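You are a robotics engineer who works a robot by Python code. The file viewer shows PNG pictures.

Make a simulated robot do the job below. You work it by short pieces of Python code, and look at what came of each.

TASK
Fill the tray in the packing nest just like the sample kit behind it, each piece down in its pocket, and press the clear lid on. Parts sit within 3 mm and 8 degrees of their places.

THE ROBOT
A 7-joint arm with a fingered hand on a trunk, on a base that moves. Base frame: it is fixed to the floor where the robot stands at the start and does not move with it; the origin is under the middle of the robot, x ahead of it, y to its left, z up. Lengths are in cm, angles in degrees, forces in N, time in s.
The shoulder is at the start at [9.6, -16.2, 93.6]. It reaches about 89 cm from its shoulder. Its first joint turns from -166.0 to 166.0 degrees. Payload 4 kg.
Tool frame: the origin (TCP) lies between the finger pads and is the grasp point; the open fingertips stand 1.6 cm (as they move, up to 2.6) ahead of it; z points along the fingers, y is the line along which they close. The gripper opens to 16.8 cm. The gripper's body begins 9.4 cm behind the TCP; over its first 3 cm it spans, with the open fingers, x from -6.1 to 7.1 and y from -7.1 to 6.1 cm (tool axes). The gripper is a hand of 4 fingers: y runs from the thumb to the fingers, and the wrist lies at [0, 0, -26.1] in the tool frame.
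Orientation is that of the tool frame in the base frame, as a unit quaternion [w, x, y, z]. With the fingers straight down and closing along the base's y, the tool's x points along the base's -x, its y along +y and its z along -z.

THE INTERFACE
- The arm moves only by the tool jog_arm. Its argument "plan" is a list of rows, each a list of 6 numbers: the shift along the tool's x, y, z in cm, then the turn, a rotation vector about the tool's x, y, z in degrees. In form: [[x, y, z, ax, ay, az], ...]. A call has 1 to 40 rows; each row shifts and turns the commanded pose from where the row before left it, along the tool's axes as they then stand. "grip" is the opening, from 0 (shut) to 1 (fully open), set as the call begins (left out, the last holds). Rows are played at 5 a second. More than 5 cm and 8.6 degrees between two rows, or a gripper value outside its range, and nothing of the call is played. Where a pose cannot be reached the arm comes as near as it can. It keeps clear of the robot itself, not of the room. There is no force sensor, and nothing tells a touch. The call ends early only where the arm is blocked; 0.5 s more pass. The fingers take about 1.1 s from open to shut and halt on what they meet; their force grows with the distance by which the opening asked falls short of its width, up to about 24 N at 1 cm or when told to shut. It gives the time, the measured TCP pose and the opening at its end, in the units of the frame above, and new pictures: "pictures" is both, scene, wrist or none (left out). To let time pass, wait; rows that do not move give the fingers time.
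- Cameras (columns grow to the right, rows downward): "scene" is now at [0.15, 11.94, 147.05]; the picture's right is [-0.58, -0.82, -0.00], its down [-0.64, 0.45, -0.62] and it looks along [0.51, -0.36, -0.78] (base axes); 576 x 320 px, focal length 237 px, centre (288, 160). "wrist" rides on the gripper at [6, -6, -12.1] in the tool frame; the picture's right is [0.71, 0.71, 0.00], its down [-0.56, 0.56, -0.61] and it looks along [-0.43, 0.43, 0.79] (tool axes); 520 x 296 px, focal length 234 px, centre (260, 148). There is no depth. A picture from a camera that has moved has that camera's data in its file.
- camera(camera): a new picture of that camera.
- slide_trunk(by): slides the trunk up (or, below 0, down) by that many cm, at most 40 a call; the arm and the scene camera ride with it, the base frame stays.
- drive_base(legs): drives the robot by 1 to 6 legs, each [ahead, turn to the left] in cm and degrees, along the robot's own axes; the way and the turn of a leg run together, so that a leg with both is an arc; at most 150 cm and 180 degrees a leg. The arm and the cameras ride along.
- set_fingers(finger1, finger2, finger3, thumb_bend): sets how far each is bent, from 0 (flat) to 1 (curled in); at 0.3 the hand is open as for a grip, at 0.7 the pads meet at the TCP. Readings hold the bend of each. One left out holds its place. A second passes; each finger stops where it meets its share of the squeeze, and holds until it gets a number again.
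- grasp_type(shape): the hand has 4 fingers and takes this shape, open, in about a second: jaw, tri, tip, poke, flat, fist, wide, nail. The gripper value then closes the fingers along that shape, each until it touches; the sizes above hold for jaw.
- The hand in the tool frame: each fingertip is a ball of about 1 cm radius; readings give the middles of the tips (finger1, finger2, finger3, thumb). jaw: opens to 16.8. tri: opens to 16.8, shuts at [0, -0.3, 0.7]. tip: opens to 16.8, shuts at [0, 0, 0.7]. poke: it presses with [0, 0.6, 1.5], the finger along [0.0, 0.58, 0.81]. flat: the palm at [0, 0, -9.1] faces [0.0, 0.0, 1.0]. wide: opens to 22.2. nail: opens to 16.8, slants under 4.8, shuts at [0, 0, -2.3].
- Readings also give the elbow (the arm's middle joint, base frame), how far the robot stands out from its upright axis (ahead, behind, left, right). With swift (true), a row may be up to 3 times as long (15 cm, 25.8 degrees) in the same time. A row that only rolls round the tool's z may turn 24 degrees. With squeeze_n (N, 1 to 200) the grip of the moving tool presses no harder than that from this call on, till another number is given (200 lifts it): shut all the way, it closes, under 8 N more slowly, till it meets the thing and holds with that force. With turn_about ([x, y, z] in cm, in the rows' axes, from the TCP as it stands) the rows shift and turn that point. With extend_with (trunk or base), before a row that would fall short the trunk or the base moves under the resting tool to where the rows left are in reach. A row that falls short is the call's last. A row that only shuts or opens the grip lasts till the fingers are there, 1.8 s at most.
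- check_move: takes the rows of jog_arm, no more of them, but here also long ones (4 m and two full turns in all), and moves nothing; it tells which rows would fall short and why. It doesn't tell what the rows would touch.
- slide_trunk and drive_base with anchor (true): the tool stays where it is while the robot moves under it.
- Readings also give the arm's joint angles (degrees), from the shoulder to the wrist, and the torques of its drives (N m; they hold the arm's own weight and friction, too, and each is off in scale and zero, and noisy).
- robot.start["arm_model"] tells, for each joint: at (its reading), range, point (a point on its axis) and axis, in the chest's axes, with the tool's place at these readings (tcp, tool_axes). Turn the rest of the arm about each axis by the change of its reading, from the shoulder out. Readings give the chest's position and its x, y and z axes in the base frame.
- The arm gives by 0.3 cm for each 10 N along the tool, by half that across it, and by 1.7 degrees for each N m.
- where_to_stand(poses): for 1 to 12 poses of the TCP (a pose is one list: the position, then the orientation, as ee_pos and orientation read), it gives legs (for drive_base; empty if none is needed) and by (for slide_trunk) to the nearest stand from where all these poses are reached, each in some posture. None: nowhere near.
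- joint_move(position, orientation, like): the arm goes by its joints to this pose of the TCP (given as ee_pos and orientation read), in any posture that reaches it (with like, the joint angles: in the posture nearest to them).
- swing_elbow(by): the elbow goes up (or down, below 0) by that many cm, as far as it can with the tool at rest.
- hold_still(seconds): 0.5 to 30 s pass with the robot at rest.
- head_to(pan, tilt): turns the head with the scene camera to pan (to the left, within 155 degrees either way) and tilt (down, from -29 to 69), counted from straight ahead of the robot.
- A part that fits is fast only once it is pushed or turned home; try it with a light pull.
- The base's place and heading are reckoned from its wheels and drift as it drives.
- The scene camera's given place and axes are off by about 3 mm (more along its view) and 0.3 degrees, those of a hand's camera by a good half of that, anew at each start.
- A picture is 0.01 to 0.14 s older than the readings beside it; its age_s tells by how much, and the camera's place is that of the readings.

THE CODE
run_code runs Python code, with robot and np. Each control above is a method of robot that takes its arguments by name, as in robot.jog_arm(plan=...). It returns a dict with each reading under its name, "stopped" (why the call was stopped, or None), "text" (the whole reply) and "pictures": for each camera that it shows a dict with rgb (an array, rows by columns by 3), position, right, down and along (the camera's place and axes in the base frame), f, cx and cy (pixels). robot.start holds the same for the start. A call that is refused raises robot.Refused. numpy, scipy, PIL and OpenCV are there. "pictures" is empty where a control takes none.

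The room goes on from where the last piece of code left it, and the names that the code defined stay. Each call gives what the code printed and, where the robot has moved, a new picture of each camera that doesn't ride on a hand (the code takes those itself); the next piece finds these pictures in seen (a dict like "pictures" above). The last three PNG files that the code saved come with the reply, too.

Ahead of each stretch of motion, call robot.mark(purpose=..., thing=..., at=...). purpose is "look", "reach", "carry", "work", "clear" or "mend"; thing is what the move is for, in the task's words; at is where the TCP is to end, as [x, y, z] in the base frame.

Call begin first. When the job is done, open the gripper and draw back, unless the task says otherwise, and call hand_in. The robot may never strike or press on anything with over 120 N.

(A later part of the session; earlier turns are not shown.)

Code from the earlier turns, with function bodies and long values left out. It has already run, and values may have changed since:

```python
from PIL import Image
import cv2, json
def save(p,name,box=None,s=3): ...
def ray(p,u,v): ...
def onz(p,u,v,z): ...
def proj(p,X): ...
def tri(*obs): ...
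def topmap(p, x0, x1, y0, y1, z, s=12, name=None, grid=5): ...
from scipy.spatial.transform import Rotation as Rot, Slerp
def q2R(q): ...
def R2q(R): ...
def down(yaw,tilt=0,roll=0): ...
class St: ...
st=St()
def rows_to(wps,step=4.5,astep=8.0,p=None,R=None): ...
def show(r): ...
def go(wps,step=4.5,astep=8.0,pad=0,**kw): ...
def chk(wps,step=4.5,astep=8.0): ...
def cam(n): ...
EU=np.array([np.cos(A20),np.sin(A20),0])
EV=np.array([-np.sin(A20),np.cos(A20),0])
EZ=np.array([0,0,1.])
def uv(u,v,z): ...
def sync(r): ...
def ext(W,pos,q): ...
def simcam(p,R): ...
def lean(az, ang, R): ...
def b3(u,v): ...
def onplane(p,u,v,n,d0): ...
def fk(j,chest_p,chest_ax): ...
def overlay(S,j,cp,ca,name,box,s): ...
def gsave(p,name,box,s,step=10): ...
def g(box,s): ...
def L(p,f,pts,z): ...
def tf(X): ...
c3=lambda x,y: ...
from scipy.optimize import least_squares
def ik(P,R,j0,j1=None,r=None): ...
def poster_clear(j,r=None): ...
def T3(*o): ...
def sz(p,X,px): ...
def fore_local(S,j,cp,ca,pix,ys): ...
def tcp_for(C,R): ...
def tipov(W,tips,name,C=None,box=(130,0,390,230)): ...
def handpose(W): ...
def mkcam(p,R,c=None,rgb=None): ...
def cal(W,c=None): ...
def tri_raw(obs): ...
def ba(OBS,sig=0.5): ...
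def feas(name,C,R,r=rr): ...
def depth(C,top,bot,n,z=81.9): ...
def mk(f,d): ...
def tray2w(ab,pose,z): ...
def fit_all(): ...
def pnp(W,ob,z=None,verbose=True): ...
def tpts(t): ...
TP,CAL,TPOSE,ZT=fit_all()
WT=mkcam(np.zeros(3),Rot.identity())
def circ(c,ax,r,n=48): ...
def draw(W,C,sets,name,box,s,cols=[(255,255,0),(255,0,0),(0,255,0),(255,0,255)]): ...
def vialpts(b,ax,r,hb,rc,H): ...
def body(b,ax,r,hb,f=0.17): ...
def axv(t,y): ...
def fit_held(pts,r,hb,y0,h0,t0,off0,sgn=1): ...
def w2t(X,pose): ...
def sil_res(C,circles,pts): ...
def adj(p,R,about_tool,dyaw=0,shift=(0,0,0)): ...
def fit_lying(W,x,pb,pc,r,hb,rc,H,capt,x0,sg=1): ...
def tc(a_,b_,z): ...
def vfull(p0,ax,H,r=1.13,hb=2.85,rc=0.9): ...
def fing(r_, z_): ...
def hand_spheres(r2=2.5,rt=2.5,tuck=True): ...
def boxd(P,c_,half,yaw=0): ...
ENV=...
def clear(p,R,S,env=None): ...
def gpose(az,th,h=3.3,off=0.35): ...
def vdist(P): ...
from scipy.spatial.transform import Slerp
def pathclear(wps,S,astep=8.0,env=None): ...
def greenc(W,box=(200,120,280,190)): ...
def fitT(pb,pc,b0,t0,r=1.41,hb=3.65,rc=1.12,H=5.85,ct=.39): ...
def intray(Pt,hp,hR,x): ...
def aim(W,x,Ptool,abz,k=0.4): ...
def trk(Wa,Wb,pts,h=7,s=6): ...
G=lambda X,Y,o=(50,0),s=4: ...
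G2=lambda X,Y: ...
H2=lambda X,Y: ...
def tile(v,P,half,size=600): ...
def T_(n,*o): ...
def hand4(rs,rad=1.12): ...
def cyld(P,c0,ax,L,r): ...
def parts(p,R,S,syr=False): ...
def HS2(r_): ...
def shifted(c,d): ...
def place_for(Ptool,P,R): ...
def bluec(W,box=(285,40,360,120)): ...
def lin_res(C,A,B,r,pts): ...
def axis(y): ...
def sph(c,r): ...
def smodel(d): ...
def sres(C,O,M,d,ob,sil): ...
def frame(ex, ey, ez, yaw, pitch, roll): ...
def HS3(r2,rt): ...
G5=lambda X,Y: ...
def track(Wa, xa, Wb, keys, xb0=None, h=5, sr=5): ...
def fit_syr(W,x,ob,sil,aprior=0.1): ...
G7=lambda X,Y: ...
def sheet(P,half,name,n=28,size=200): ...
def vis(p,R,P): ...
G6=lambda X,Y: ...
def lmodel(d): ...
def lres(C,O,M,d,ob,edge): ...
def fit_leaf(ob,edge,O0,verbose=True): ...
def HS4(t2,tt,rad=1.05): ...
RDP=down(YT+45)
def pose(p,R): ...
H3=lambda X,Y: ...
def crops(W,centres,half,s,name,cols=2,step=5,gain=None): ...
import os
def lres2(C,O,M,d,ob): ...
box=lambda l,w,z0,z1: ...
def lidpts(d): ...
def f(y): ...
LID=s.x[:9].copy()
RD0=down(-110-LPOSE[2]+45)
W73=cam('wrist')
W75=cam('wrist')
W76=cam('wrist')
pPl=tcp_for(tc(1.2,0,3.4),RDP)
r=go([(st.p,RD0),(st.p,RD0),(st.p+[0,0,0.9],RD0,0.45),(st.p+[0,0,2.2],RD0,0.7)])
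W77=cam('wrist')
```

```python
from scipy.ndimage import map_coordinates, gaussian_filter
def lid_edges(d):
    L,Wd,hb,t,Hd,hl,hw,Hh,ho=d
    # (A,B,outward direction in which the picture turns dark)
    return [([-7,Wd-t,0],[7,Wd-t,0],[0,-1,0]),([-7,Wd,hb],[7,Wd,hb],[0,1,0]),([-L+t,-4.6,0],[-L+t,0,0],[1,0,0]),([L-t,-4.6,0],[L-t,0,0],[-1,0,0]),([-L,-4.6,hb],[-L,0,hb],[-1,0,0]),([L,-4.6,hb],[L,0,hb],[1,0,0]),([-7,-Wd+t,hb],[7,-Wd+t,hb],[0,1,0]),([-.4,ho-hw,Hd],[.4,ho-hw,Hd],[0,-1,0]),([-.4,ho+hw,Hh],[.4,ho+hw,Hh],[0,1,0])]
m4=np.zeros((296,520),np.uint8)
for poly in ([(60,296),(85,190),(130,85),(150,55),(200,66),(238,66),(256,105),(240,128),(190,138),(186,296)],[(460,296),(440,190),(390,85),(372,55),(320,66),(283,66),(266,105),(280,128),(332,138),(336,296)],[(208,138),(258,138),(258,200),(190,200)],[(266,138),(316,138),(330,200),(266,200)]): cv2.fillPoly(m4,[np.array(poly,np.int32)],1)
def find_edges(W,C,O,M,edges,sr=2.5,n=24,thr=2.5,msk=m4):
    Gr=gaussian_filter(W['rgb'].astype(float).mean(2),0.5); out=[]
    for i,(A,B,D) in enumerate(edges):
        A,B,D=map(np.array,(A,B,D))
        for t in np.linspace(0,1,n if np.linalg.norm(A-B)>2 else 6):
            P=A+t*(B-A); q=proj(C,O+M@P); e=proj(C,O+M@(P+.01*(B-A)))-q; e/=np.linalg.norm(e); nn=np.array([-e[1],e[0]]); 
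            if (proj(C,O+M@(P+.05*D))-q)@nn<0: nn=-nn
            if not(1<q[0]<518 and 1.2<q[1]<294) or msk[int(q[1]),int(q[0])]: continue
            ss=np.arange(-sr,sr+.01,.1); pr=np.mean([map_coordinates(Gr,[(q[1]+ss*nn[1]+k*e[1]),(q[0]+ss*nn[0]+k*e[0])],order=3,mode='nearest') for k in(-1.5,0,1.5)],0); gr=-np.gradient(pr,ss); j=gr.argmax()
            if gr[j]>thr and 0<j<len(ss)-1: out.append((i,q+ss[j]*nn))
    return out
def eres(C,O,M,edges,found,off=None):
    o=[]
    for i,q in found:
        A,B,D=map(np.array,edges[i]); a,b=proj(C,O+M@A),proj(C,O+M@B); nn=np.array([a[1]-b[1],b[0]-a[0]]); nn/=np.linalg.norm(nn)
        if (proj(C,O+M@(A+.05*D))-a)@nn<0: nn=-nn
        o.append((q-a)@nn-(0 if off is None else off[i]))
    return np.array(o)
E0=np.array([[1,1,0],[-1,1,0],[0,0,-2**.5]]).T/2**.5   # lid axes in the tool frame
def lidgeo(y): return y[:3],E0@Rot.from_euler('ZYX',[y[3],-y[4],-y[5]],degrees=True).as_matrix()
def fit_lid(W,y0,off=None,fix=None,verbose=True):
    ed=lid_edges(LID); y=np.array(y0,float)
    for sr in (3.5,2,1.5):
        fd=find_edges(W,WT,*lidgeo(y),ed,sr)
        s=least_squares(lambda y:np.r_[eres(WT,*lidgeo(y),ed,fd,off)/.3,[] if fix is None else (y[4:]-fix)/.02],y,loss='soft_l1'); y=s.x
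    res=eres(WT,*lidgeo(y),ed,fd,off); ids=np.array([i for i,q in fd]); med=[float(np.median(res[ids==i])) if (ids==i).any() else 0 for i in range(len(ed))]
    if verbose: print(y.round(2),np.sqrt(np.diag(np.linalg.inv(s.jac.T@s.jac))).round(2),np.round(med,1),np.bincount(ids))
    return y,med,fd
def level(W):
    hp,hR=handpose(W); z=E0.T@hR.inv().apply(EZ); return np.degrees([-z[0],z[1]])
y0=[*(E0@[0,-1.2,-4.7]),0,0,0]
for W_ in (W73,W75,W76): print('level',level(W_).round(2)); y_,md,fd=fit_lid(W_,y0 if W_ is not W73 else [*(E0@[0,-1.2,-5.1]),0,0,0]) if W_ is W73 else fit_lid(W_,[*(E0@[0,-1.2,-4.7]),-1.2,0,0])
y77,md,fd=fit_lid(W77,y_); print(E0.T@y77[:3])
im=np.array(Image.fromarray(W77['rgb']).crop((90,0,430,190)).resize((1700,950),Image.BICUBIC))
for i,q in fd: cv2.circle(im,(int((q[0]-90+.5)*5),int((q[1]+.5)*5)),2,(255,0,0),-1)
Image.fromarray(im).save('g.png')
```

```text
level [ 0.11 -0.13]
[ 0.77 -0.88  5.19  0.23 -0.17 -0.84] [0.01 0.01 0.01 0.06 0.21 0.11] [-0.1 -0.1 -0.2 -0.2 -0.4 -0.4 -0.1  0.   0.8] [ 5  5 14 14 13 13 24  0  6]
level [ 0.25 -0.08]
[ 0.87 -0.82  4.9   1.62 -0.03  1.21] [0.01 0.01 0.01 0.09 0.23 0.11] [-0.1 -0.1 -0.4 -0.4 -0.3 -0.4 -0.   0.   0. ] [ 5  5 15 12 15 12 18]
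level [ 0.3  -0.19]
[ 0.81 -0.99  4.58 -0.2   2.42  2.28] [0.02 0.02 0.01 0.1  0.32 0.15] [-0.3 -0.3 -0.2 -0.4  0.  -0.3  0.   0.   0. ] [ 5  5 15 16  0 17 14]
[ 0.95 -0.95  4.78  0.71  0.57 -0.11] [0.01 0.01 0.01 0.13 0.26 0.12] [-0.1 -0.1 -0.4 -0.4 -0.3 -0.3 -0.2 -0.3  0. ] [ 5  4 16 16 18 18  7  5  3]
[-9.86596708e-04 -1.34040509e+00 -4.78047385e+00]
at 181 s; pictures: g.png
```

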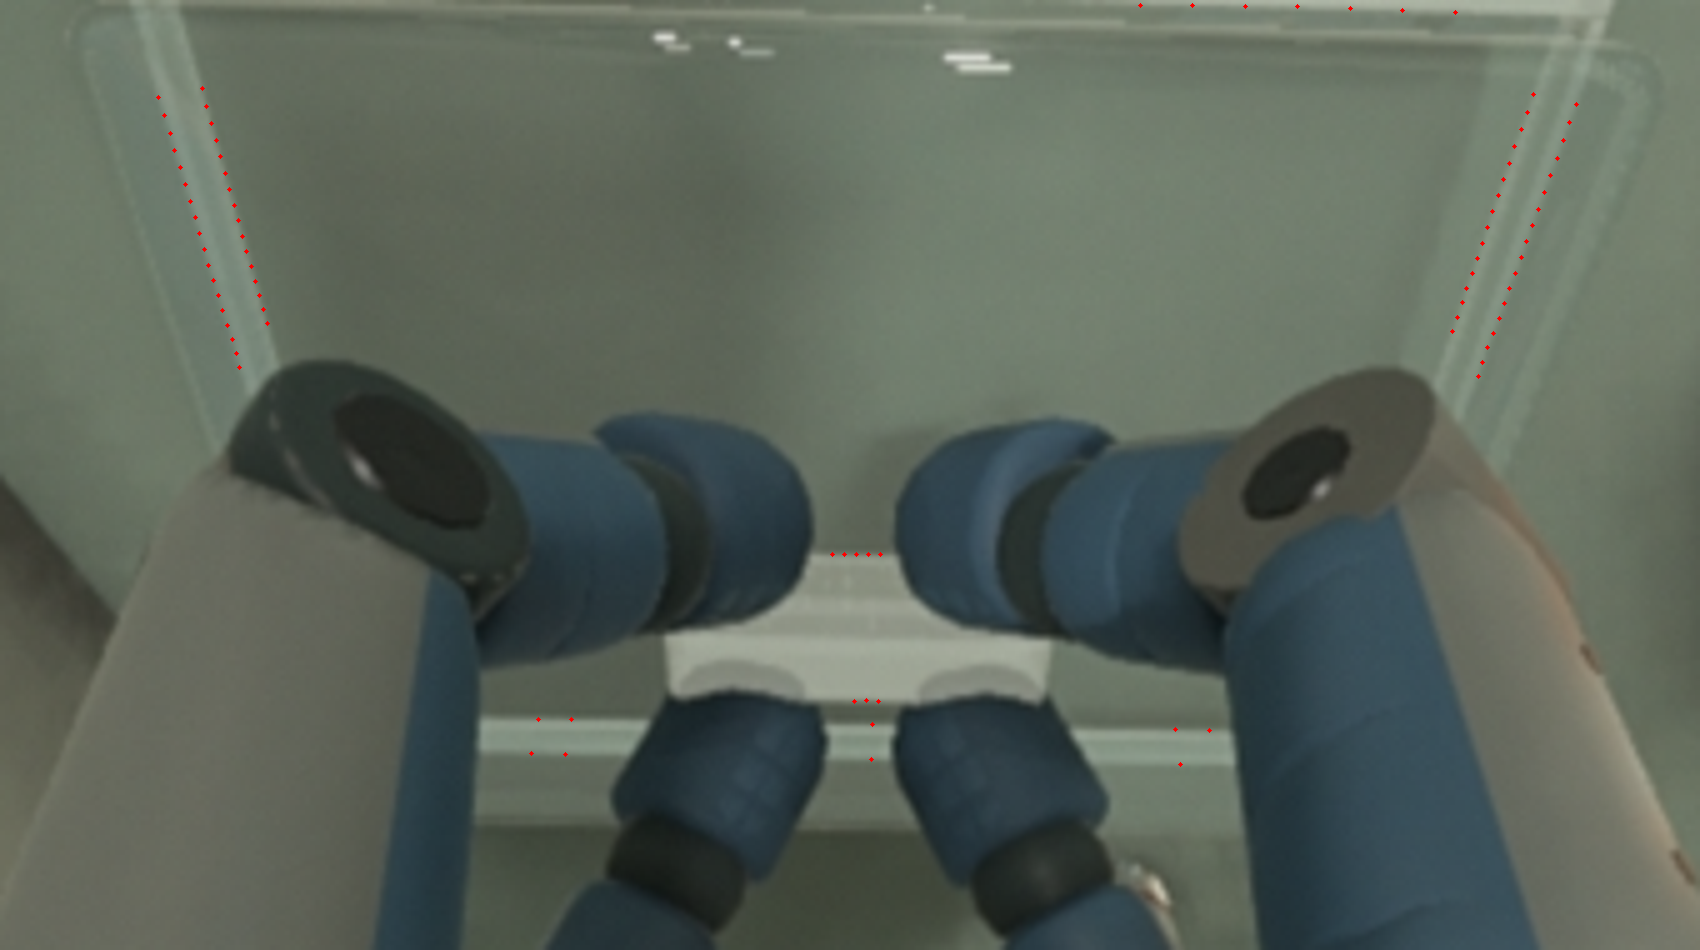

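```python
for W_ in (W75,W76): print('level',level(W_).round(2)); fit_lid(W_,[*(E0@[0,-1.3,-4.75]),1.2,0,0])
TC=np.array([55.2,-19.66,0.5]); ea=tray2w([1,0],TC,0)[0]-tray2w([0,0],TC,0)[0]; eb=tray2w([0,1],TC,0)[0]-tray2w([0,0],TC,0)[0]
yl=y77.copy(); Ot,Mt=lidgeo(yl)
RDP=Rot.from_matrix(np.array([eb,ea,EZ]).T@Mt.T); print(tf(RDP.apply([0,0,1])).round(3))
pP=place_for(Ot,tc(0,0,0),RDP)
sl=Slerp([0,1],Rot.concatenate([RD0,RDP]))
SLD=np.array([[*(Ot+Mt@np.array([a_,b_,0.1])),0.1] for a_ in np.linspace(-8.75,8.75,13) for b_ in np.linspace(-5.85,5.85,9)])
wps=[(uv(84.5,-36.4,90.5),RD0,2.0),(uv(80.5,-33.5,93.6),sl(.15),3),(uv(63,-22.5,93.6),sl(.9),3.5),(pP+[0,0,4.2],RDP,3),(pP+[0,0,1.1],RDP,1.2)]
env={k:v for k,v in ENV.items() if k!='lid'}
pc_=pathclear(wps,np.vstack([hand4([2]*4),SLD]),env=env); print({k:min(v) for k,v in pc_.items()})
c=chk(wps+[(pP+[0,0,-2],RDP)])
if 'every row' in c['text'] and min(min(pc_[k]) for k in('carton','ov1','ov2','wall'))>1:
    r=go(wps,pad=1); W78=cam('wrist'); Image.fromarray(W78['rgb']).crop((90,0,430,190)).resize((1700,950),Image.BICUBIC).save('g.png')
    y78,md,fd=fit_lid(W78,y77)
```

```text
level [ 0.25 -0.08]
[ 0.97 -0.94  4.83  1.07  0.67 -0.07] [0.01 0.01 0.01 0.27 0.39 0.12] [-0.2 -0.1 -0.3 -0.3 -0.4 -0.3 -1.1 -0.1  0. ] [ 5  4 16 14 15 13  1  6  3]
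level [ 0.3  -0.19]
[ 1.01 -0.81  4.83  0.72  0.98 -0.41] [0.02 0.01 0.01 0.15 0.32 0.15] [-0.1 -0.2 -0.3 -0.2 -0.4 -0.4 -0.4 -0.6  0.4] [ 5  4 15 16 17 17 11  6  3]
[-0.   -0.01 -1.  ]
{'table': 2.8, 'nest': 1.4, 'tray': 1.1, 'carton': 1.0, 'wall': 5.5, 'ov1': 2.9, 'ov2': 1.9, 'sample': 11.8, 'shandle': 17.4}
17 every row is in reach
fingertips at the last pose, as now bent (base frame): [[45.7, -35.9, 84.0], [48.4, -36.8, 84.0], [47.4, -39.4, 84.0], [44.6, -38.7, 84.0]]
at 181 s; pictures: scene
```

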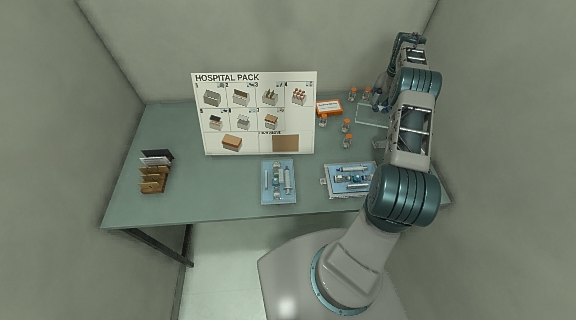

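```python
yl=y77-[0,0,0,0,0.35,-0.15]; Ot,Mt=lidgeo(yl)
RDP=Rot.from_matrix(np.array([eb,ea,EZ]).T@Mt.T); pP=place_for(Ot,tc(0,0,0),RDP); sl=Slerp([0,1],Rot.concatenate([RD0,RDP]))
wps=[(uv(84.5,-36.4,90.8),RD0,2.1),(uv(80.5,-33.3,94.4),sl(.15),3),(uv(63,-21.8,94.4),sl(.9),3.5),(pP+[0,0,4.2],RDP,3),(pP+[0,0,1.1],RDP,1.2)]
pc_=pathclear(wps,np.vstack([hand4([2]*4),SLD]),env=env); print({k:min(v) for k,v in pc_.items()})
c=chk(wps)
if 'every row' in c['text'] and min(min(pc_[k]) for k in('carton','ov1','ov2','wall'))>1.3:
    r=go(wps,pad=1); W78=cam('wrist'); Image.fromarray(W78['rgb']).crop((90,0,430,190)).resize((1700,950),Image.BICUBIC).save('g.png')
    y78,md,fd=fit_lid(W78,y77)
```

```text
{'table': 2.7, 'nest': 1.3, 'tray': 1.0, 'carton': 1.8, 'wall': 5.5, 'ov1': 3.8, 'ov2': 2.2, 'sample': 11.8, 'shandle': 17.4}
17 every row is in reach
fingertips at the last pose, as now bent (base frame): [[45.6, -36.0, 87.1], [48.4, -36.8, 87.1], [47.4, -39.5, 87.1], [44.5, -38.7, 87.1]]
t 185.5 pos [46.56, -37.75, 87.55] dpos [ 0.14  0.02 -0.18] drot [-0.2  0.1 -0.2] gap 2.5 stopped None
  joints [93.0, -89.5, 18.2, 123.5, 0.6, 38.4, -38.5] tq [0.2, -0.11, -13.7, -4.63, 0.02, -0.01, 0.01] tips [[1.98, 0.01, 0.68], [0.06, 2.04, 0.56], [-1.88, 0.0, 0.58], [-0.01, -2.09, 0.54]] bend [0.65, 0.65, 0.66, 0.64]
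[ 0.93 -0.94  4.77  0.45  0.82 -0.09] [0.01 0.01 0.01 0.12 0.26 0.12] [ 0.  -0.1 -0.3  0.  -0.3  0.  -0.1 -0.3 -0.1] [ 5  4 16  0 18 15  4  6  3]
at 185 s; pictures: scene, g.png
```

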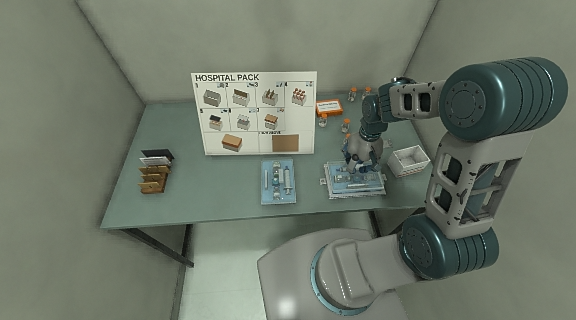

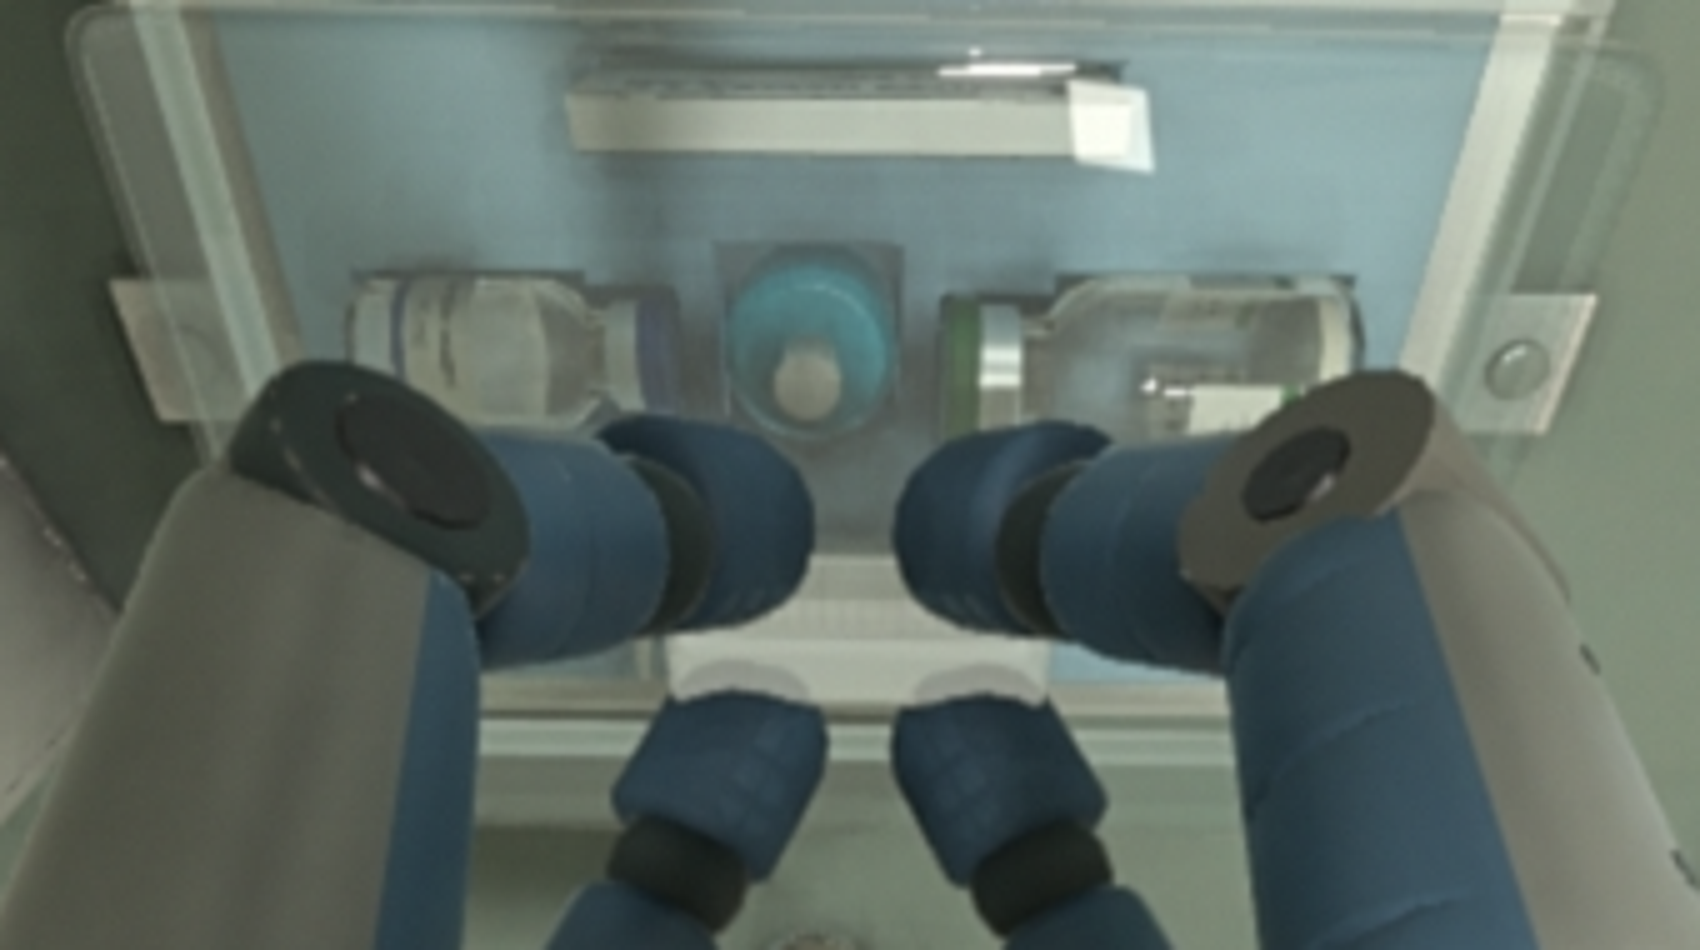

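```python
G9=lambda X,Y:G(X,Y,(90,0),5)
ob={'adRN':G9(714,241),'adLN':G9(905,244),'bbN':G9(353,270),'bsN':G9(585,271),'gsN':G9(1056,274),'gbN':G9(1355,275),'lfLN':G9(1125,62)}
x=pnp(W78,ob); hp,hR=handpose(W78); c78=cal(W78)
def rim(y,hp,hR,x):
    O,M=lidgeo(y); L,Wd,t=LID[0],LID[1],LID[3]
    return intray([O]+[O+M@np.array(v) for v in ([-L+t,-Wd+t,0],[L-t,-Wd+t,0],[-L+t,Wd-t,0],[L-t,Wd-t,0])],hp,hR,x)
print(rim(y78,hp,hR,x),tf(hp-st.p))
for n_,qs in (('right edge',[(213,15),(258,185),(303,350)]),('left edge',[(1502,18),(1451,190),(1398,368)]),('far edge',[(490,679),(620,680),(1060,682),(1220,683)])):
    print(n_,w2t([onz(c78,*G9(*q),ZT+x[3]) for q in qs],x)[:,:2].tolist())
crops(W78,[(130,18),(392,18),(148,60),(374,60),(200,142),(320,142)],18,13,'g2.png',2,gain=True); os.remove('tmp.png')
```

```text
pose [ 55.1  -19.72   0.64  -0.06] {}
[[ 0.24  0.11  1.06]
 [-5.36 -8.35  1.01]
 [-5.32  8.6   1.11]
 [ 5.79 -8.38  1.02]
 [ 5.83  8.57  1.12]] [ 0.12  0.08 -0.1 ]
right edge [[-4.99, -8.42], [-2.92, -8.46], [-0.56, -8.49]]
left edge [[-5.06, 8.48], [-2.98, 8.48], [-0.42, 8.48]]
far edge [[5.63, -6.73], [5.63, -4.29], [5.57, 3.94], [5.56, 6.92]]
at 185 s; pictures: g2.png
```

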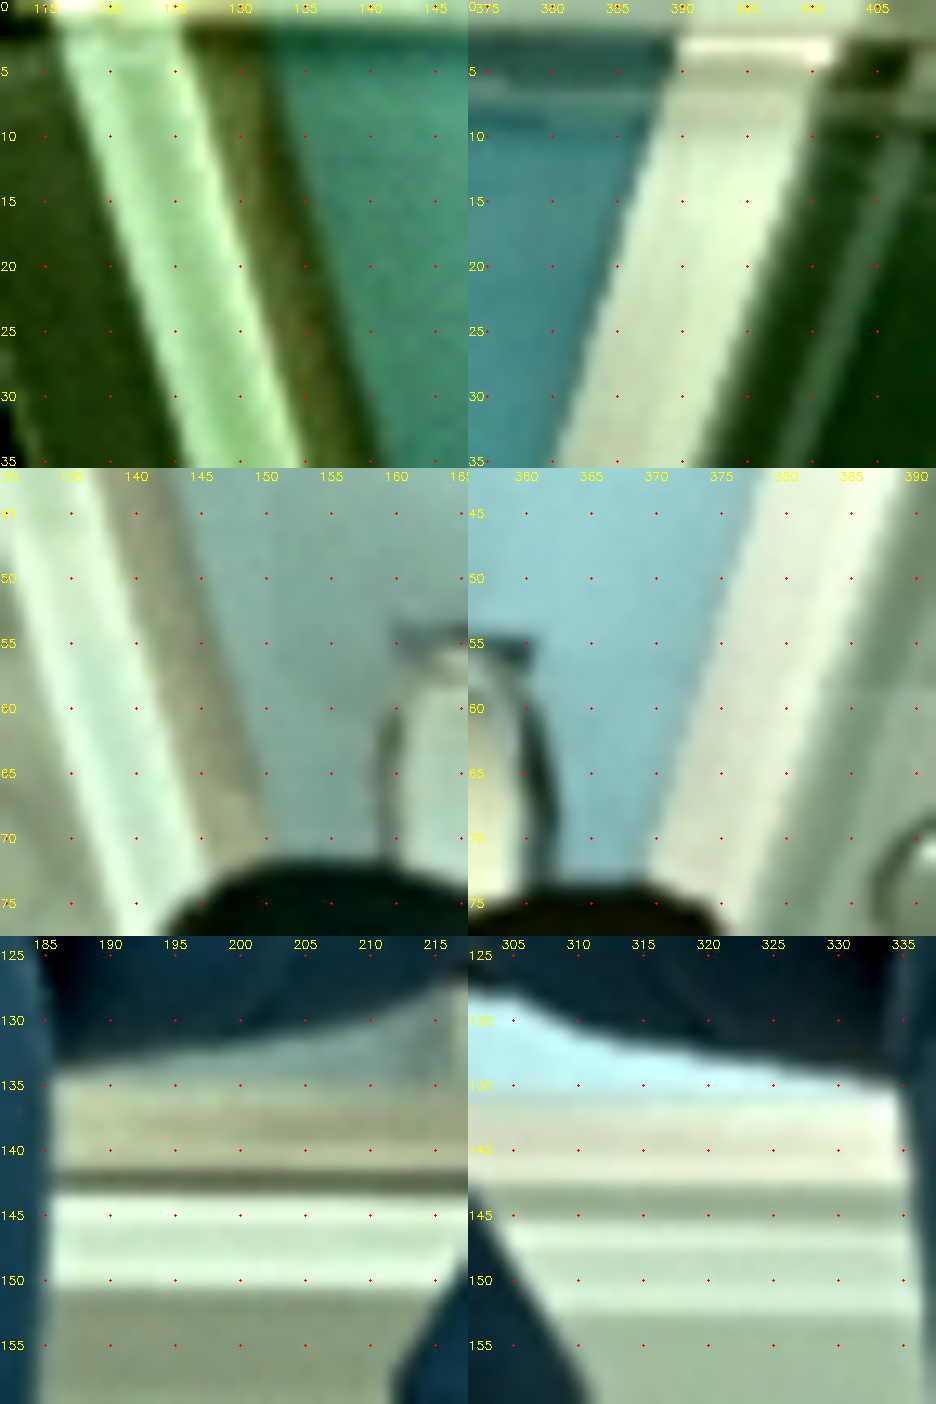

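```python
Ot,Mt=lidgeo(y78)
def corr(p,R,Pt,shift,yaw=0,pitch=0,roll=0):
    c_=p+R.apply(Pt); R2=Rot.from_rotvec(EZ*yaw+EU*pitch-EV*roll,degrees=True)*R; return c_+uv(*shift)-R2.apply(Pt),R2
p1,R1=corr(st.p,st.R,Ot,(-0.24,-0.11,-0.72),0.45,-0.15)
r=go([(p1,R1)],pad=1); W79=cam('wrist')
def tray_edges(): return [([-5.2,-8.46,0],[-0.8,-8.46,0],[0,-1,0]),([-5.2,8.47,0],[-0.8,8.47,0],[0,1,0]),([5.6,-7,0],[5.6,7,0],[1,0,0])]
ob79=track(W78,x,W79,ob,h=4,sr=5); print({k:np.round(v,1).tolist() for k,v in ob79.items()})
x=pnp(W79,ob79); hp,hR=handpose(W79); print(rim(y78,hp,hR,x),tf(hp-st.p))
Image.fromarray(W79['rgb']).crop((90,0,430,190)).resize((1700,950),Image.BICUBIC).save('g.png')
crops(W79,[(130,18),(392,18),(148,60),(374,60),(200,142),(320,142)],18,13,'g2.png',2,gain=True); os.remove('tmp.png')
```

```text
t 186.4 pos [46.33, -37.75, 87.02] dpos [0.17 0.02 0.01] drot [-0.1  0.2 -0.3] gap 2.47 stopped None
  joints [93.2, -89.6, 19.0, 124.2, 0.6, 36.9, -39.1] tq [-0.38, 0.19, -13.82, -4.58, 0.06, 0.06, 0.01] tips [[1.98, 0.01, 0.68], [0.06, 2.04, 0.56], [-1.88, 0.0, 0.58], [-0.01, -2.09, 0.54]] bend [0.65, 0.65, 0.66, 0.64]
{'adRN': [233.7, 53.7], 'adLN': [272.6, 54.5], 'bbN': [159.8, 59.0], 'bsN': [207.7, 59.8], 'gsN': [303.9, 61.0], 'gbN': [364.9, 62.3]}
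pose [ 5.506e+01 -1.989e+01  6.200e-01  1.000e-02] {}
[[-0.03 -0.03  0.41]
 [-5.55 -8.55  0.37]
 [-5.67  8.4   0.44]
 [ 5.61 -8.46  0.37]
 [ 5.48  8.49  0.45]] [ 0.05 -0.13  0.02]
at 186 s; pictures: scene, g.png, g2.png
```

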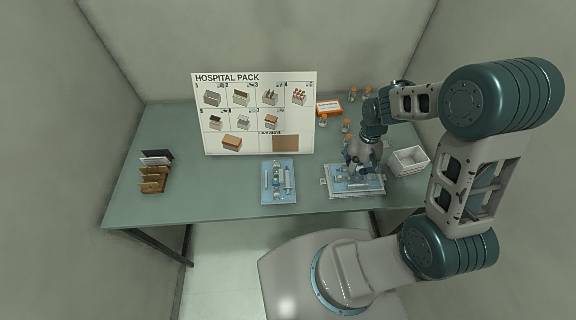

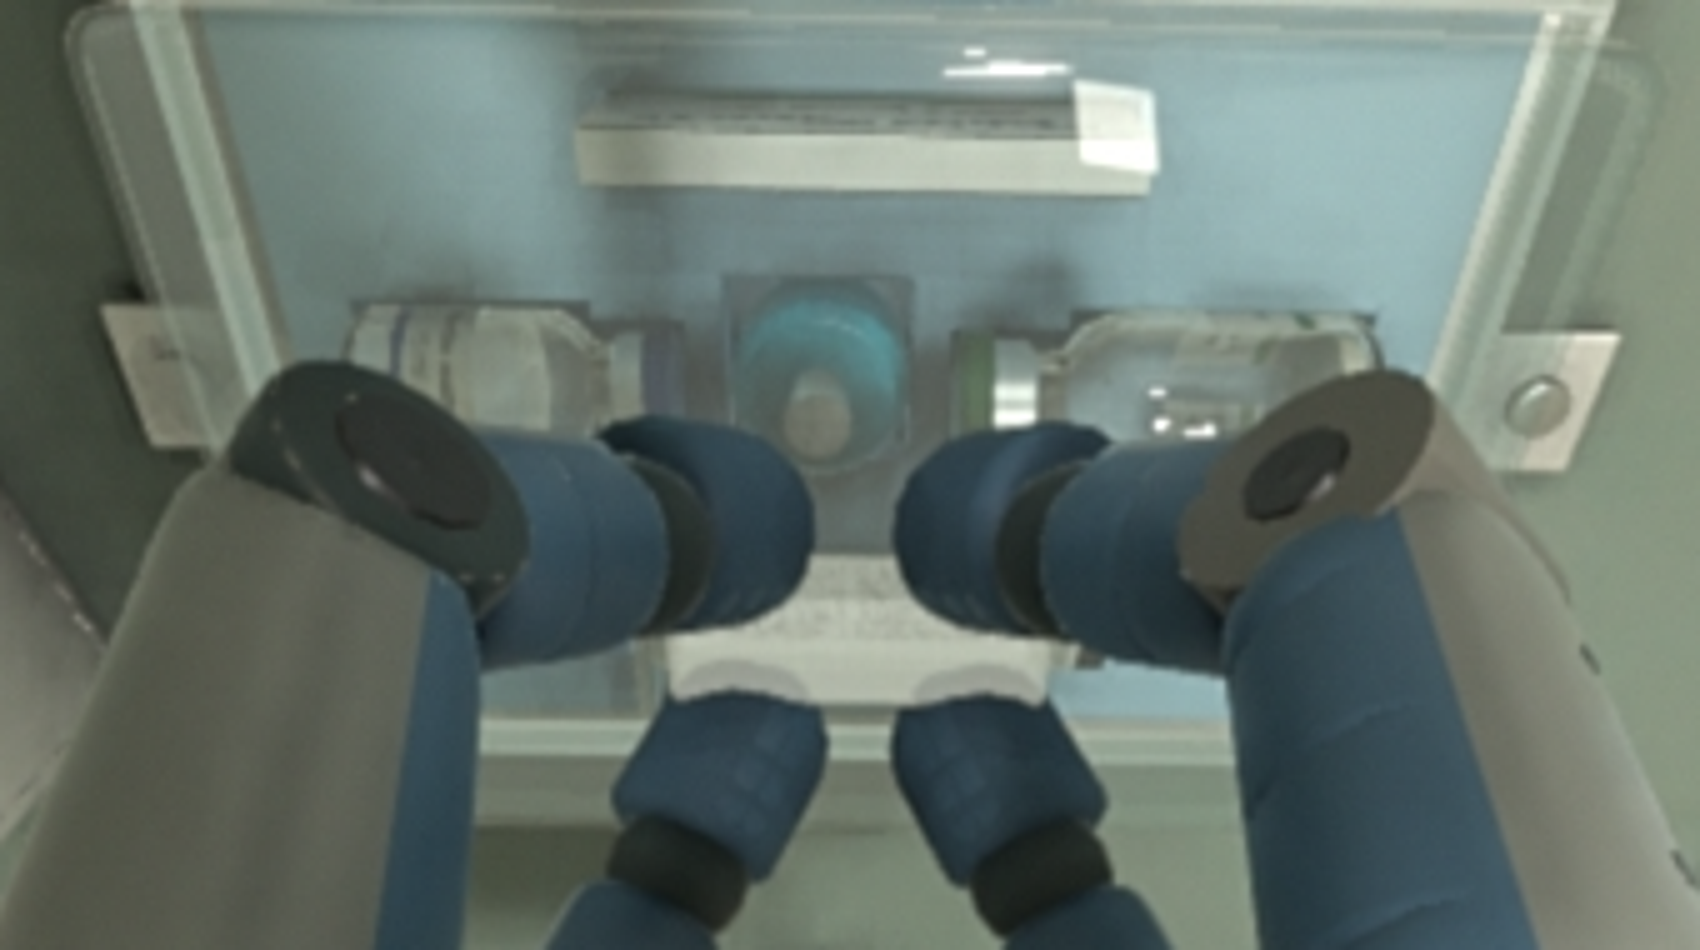

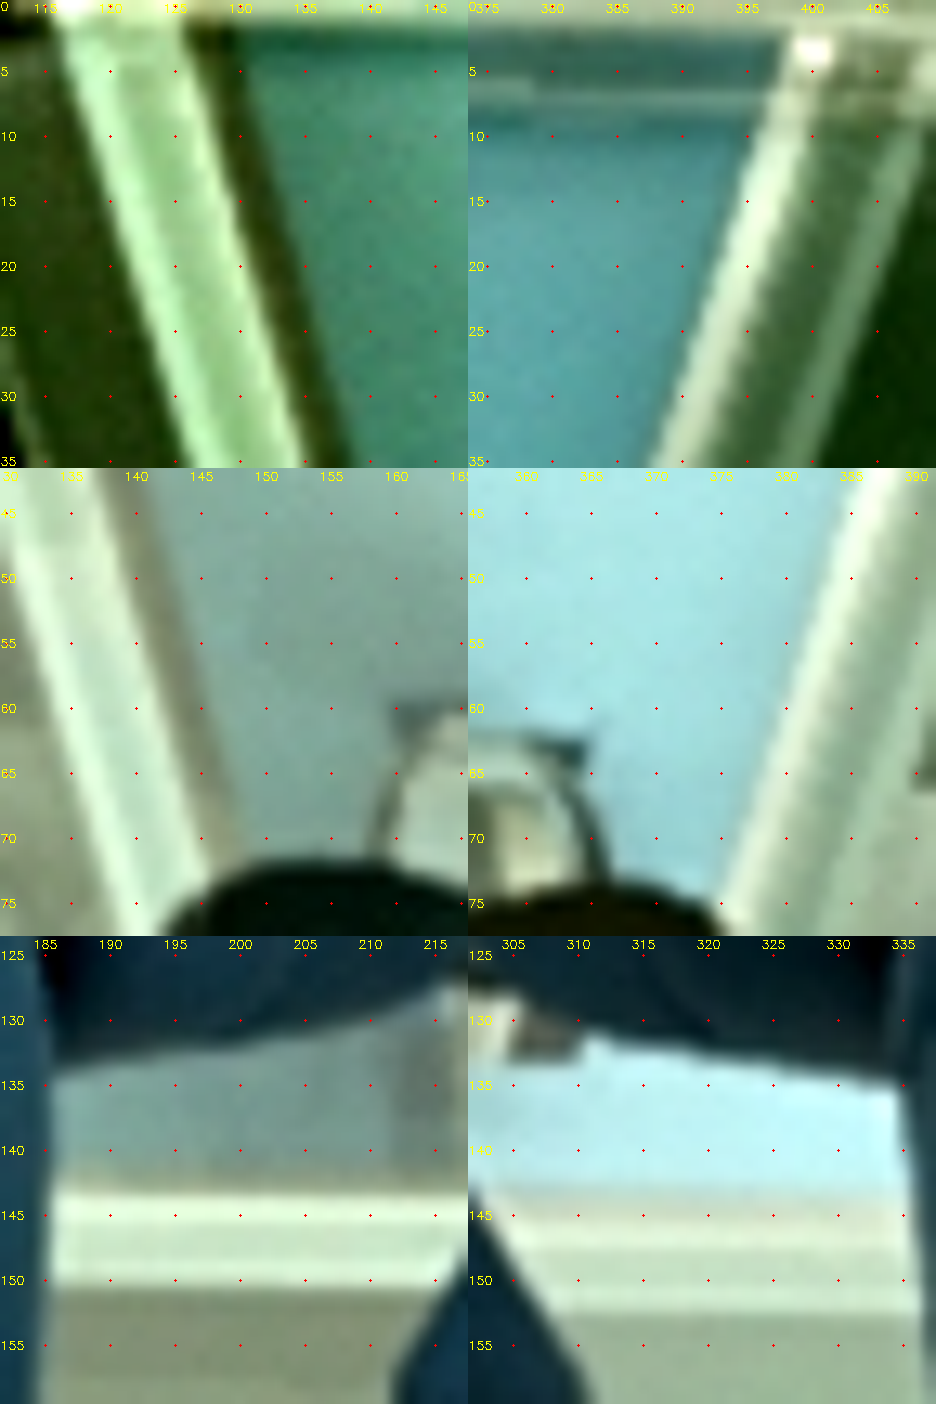

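```python
p1,R1=corr(st.p,st.R,Ot,(0.07,0.04,-0.72),-0.1,0)
r=go([(p1,R1,0.37)],pad=1); W80=cam('wrist')
ob80=track(W79,x,W80,ob79,h=4,sr=5); print({k:np.round(v,1).tolist() for k,v in ob80.items()})
x=pnp(W80,ob80); hp,hR=handpose(W80); y80,_,_=fit_lid(W80,y78); print(rim(y78,hp,hR,x),tf(hp-st.p)); print(rim(y80,hp,hR,x))
Image.fromarray(W80['rgb']).crop((90,0,430,190)).resize((1700,950),Image.BICUBIC).save('g.png')
crops(W80,[(130,18),(392,18),(148,60),(374,60),(200,142),(320,142)],18,13,'g2.png',2,gain=True); os.remove('tmp.png')
```

```text
t 187.5 pos [46.34, -37.7, 86.32] dpos [0.1  0.05 0.03] drot [-0.3  0.2 -0.1] gap 2.56 stopped None
  joints [92.8, -89.5, 20.1, 124.3, 0.8, 35.7, -38.9] tq [0.09, 0.62, -13.46, -4.28, -0.2, -0.06, -0.03] tips [[1.98, 0.01, 0.68], [0.06, 2.04, 0.56], [-1.88, 0.0, 0.58], [-0.01, -2.09, 0.54]] bend [0.65, 0.65, 0.66, 0.63]
{'adRN': [232.0, 55.8], 'adLN': [272.1, 56.9], 'bbN': [155.4, 59.7], 'bsN': [204.7, 61.2], 'gsN': [304.9, 63.1], 'gbN': [367.0, 64.7]}
pose [ 55.06 -19.7    0.28  -0.11] {}
[ 1.15 -0.94  4.49  1.38 -0.65  0.17] [0.02 0.02 0.01 0.16 0.41 0.18] [-0.3 -0.7 -0.9  0.  -0.4  0.   0.1 -0.1 -0.5] [ 3  4 17  0 19 19  1  5  3]
[[ 0.04  0.04 -0.25]
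 [-5.43 -8.51 -0.26]
 [-5.64  8.44 -0.24]
 [ 5.73 -8.37 -0.26]
 [ 5.51  8.58 -0.24]] [ 0.06  0.11 -0.03]
[[-0.11  0.19  0.02]
 [-5.72 -8.26  0.25]
 [-5.66  8.69 -0.16]
 [ 5.44 -8.3   0.21]
 [ 5.5   8.65 -0.21]]
at 187 s; pictures: scene, g.png, g2.png
```

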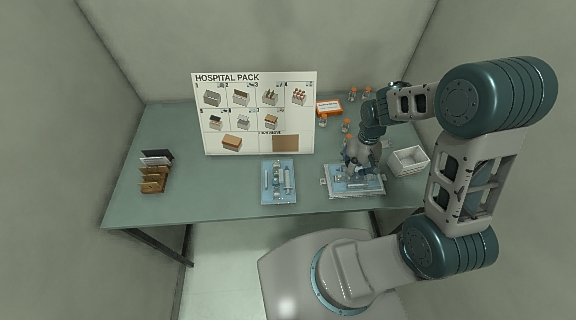

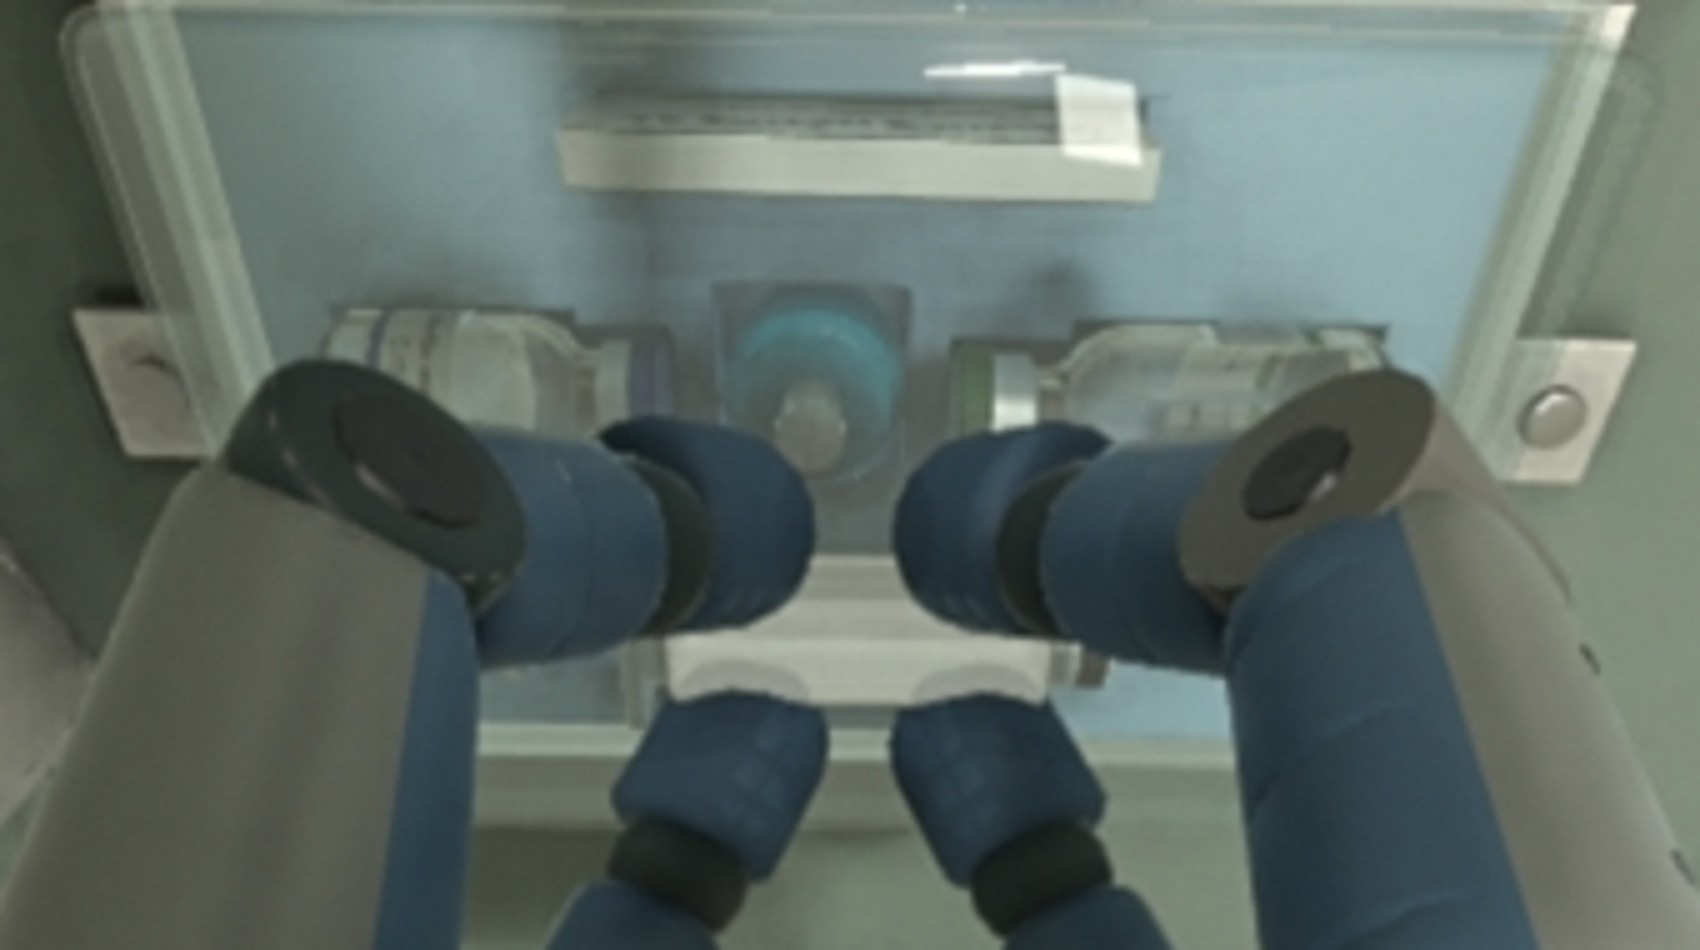

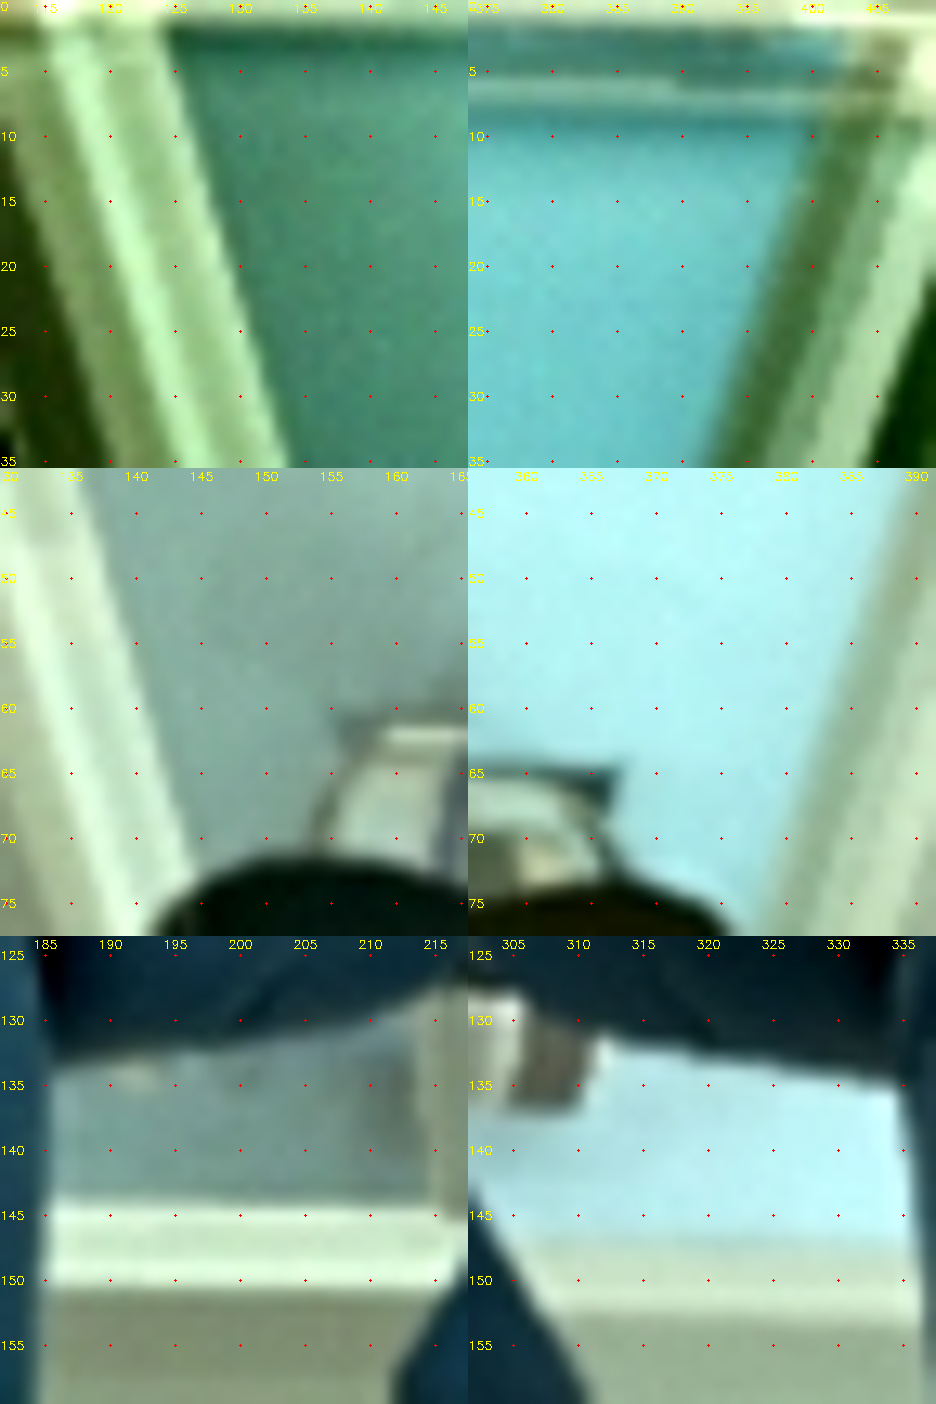

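```python
robot.mark(purpose='work',thing='clear lid',at=[float(x_) for x_ in st.p-[0,0,0.4]])
z80=st.p[2]; tq0=np.array(st.last['joint torques'])
def press(dz,step=0.3):
    global x,obL,WL
    r=go([(st.p+[0,0,dz],st.R,step)],pad=1); W=cam('wrist')
    o=track(WL,x,W,obL,h=4,sr=5); x=pnp(W,o,verbose=False); hp,hR=handpose(W); print(len(o),'lid if rigid',rim(y78,hp,hR,x).tolist(),'cmd',round(st.p[2]-z80,2),'dtq',(np.array(r['joint torques'])-tq0).round(1))
    obL,WL=o,W
    Image.fromarray(W['rgb']).crop((90,0,430,190)).resize((1700,950),Image.BICUBIC).save('g.png'); return W
obL,WL=ob80,W80
W81=press(-1.2)
crops(W81,[(130,18),(392,18),(148,60),(374,60),(200,142),(320,142)],18,13,'g2.png',2,gain=True); os.remove('tmp.png')
```

```text
t 188.6 pos [46.27, -37.86, 86.08] dpos [ 0.03 -0.11  0.99] drot [ 0.  -0.4 -0.2] gap 2.56 stopped None
  joints [93.0, -89.1, 20.6, 124.4, 0.3, 34.8, -39.2] tq [-1.25, -0.13, -2.96, 0.18, -0.48, -0.07, 0.0] tips [[1.98, 0.01, 0.68], [0.06, 2.04, 0.56], [-1.88, 0.0, 0.58], [-0.01, -2.09, 0.54]] bend [0.65, 0.65, 0.66, 0.64]
6 lid if rigid [[0.05, 0.04, -0.48], [-5.4, -8.53, -0.62], [-5.67, 8.42, -0.43], [5.76, -8.35, -0.53], [5.49, 8.6, -0.34]] cmd -1.2 dtq [-1.3 -0.8 10.5  4.5 -0.3 -0.   0. ]
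at 189 s; pictures: scene, g.png, g2.png
```

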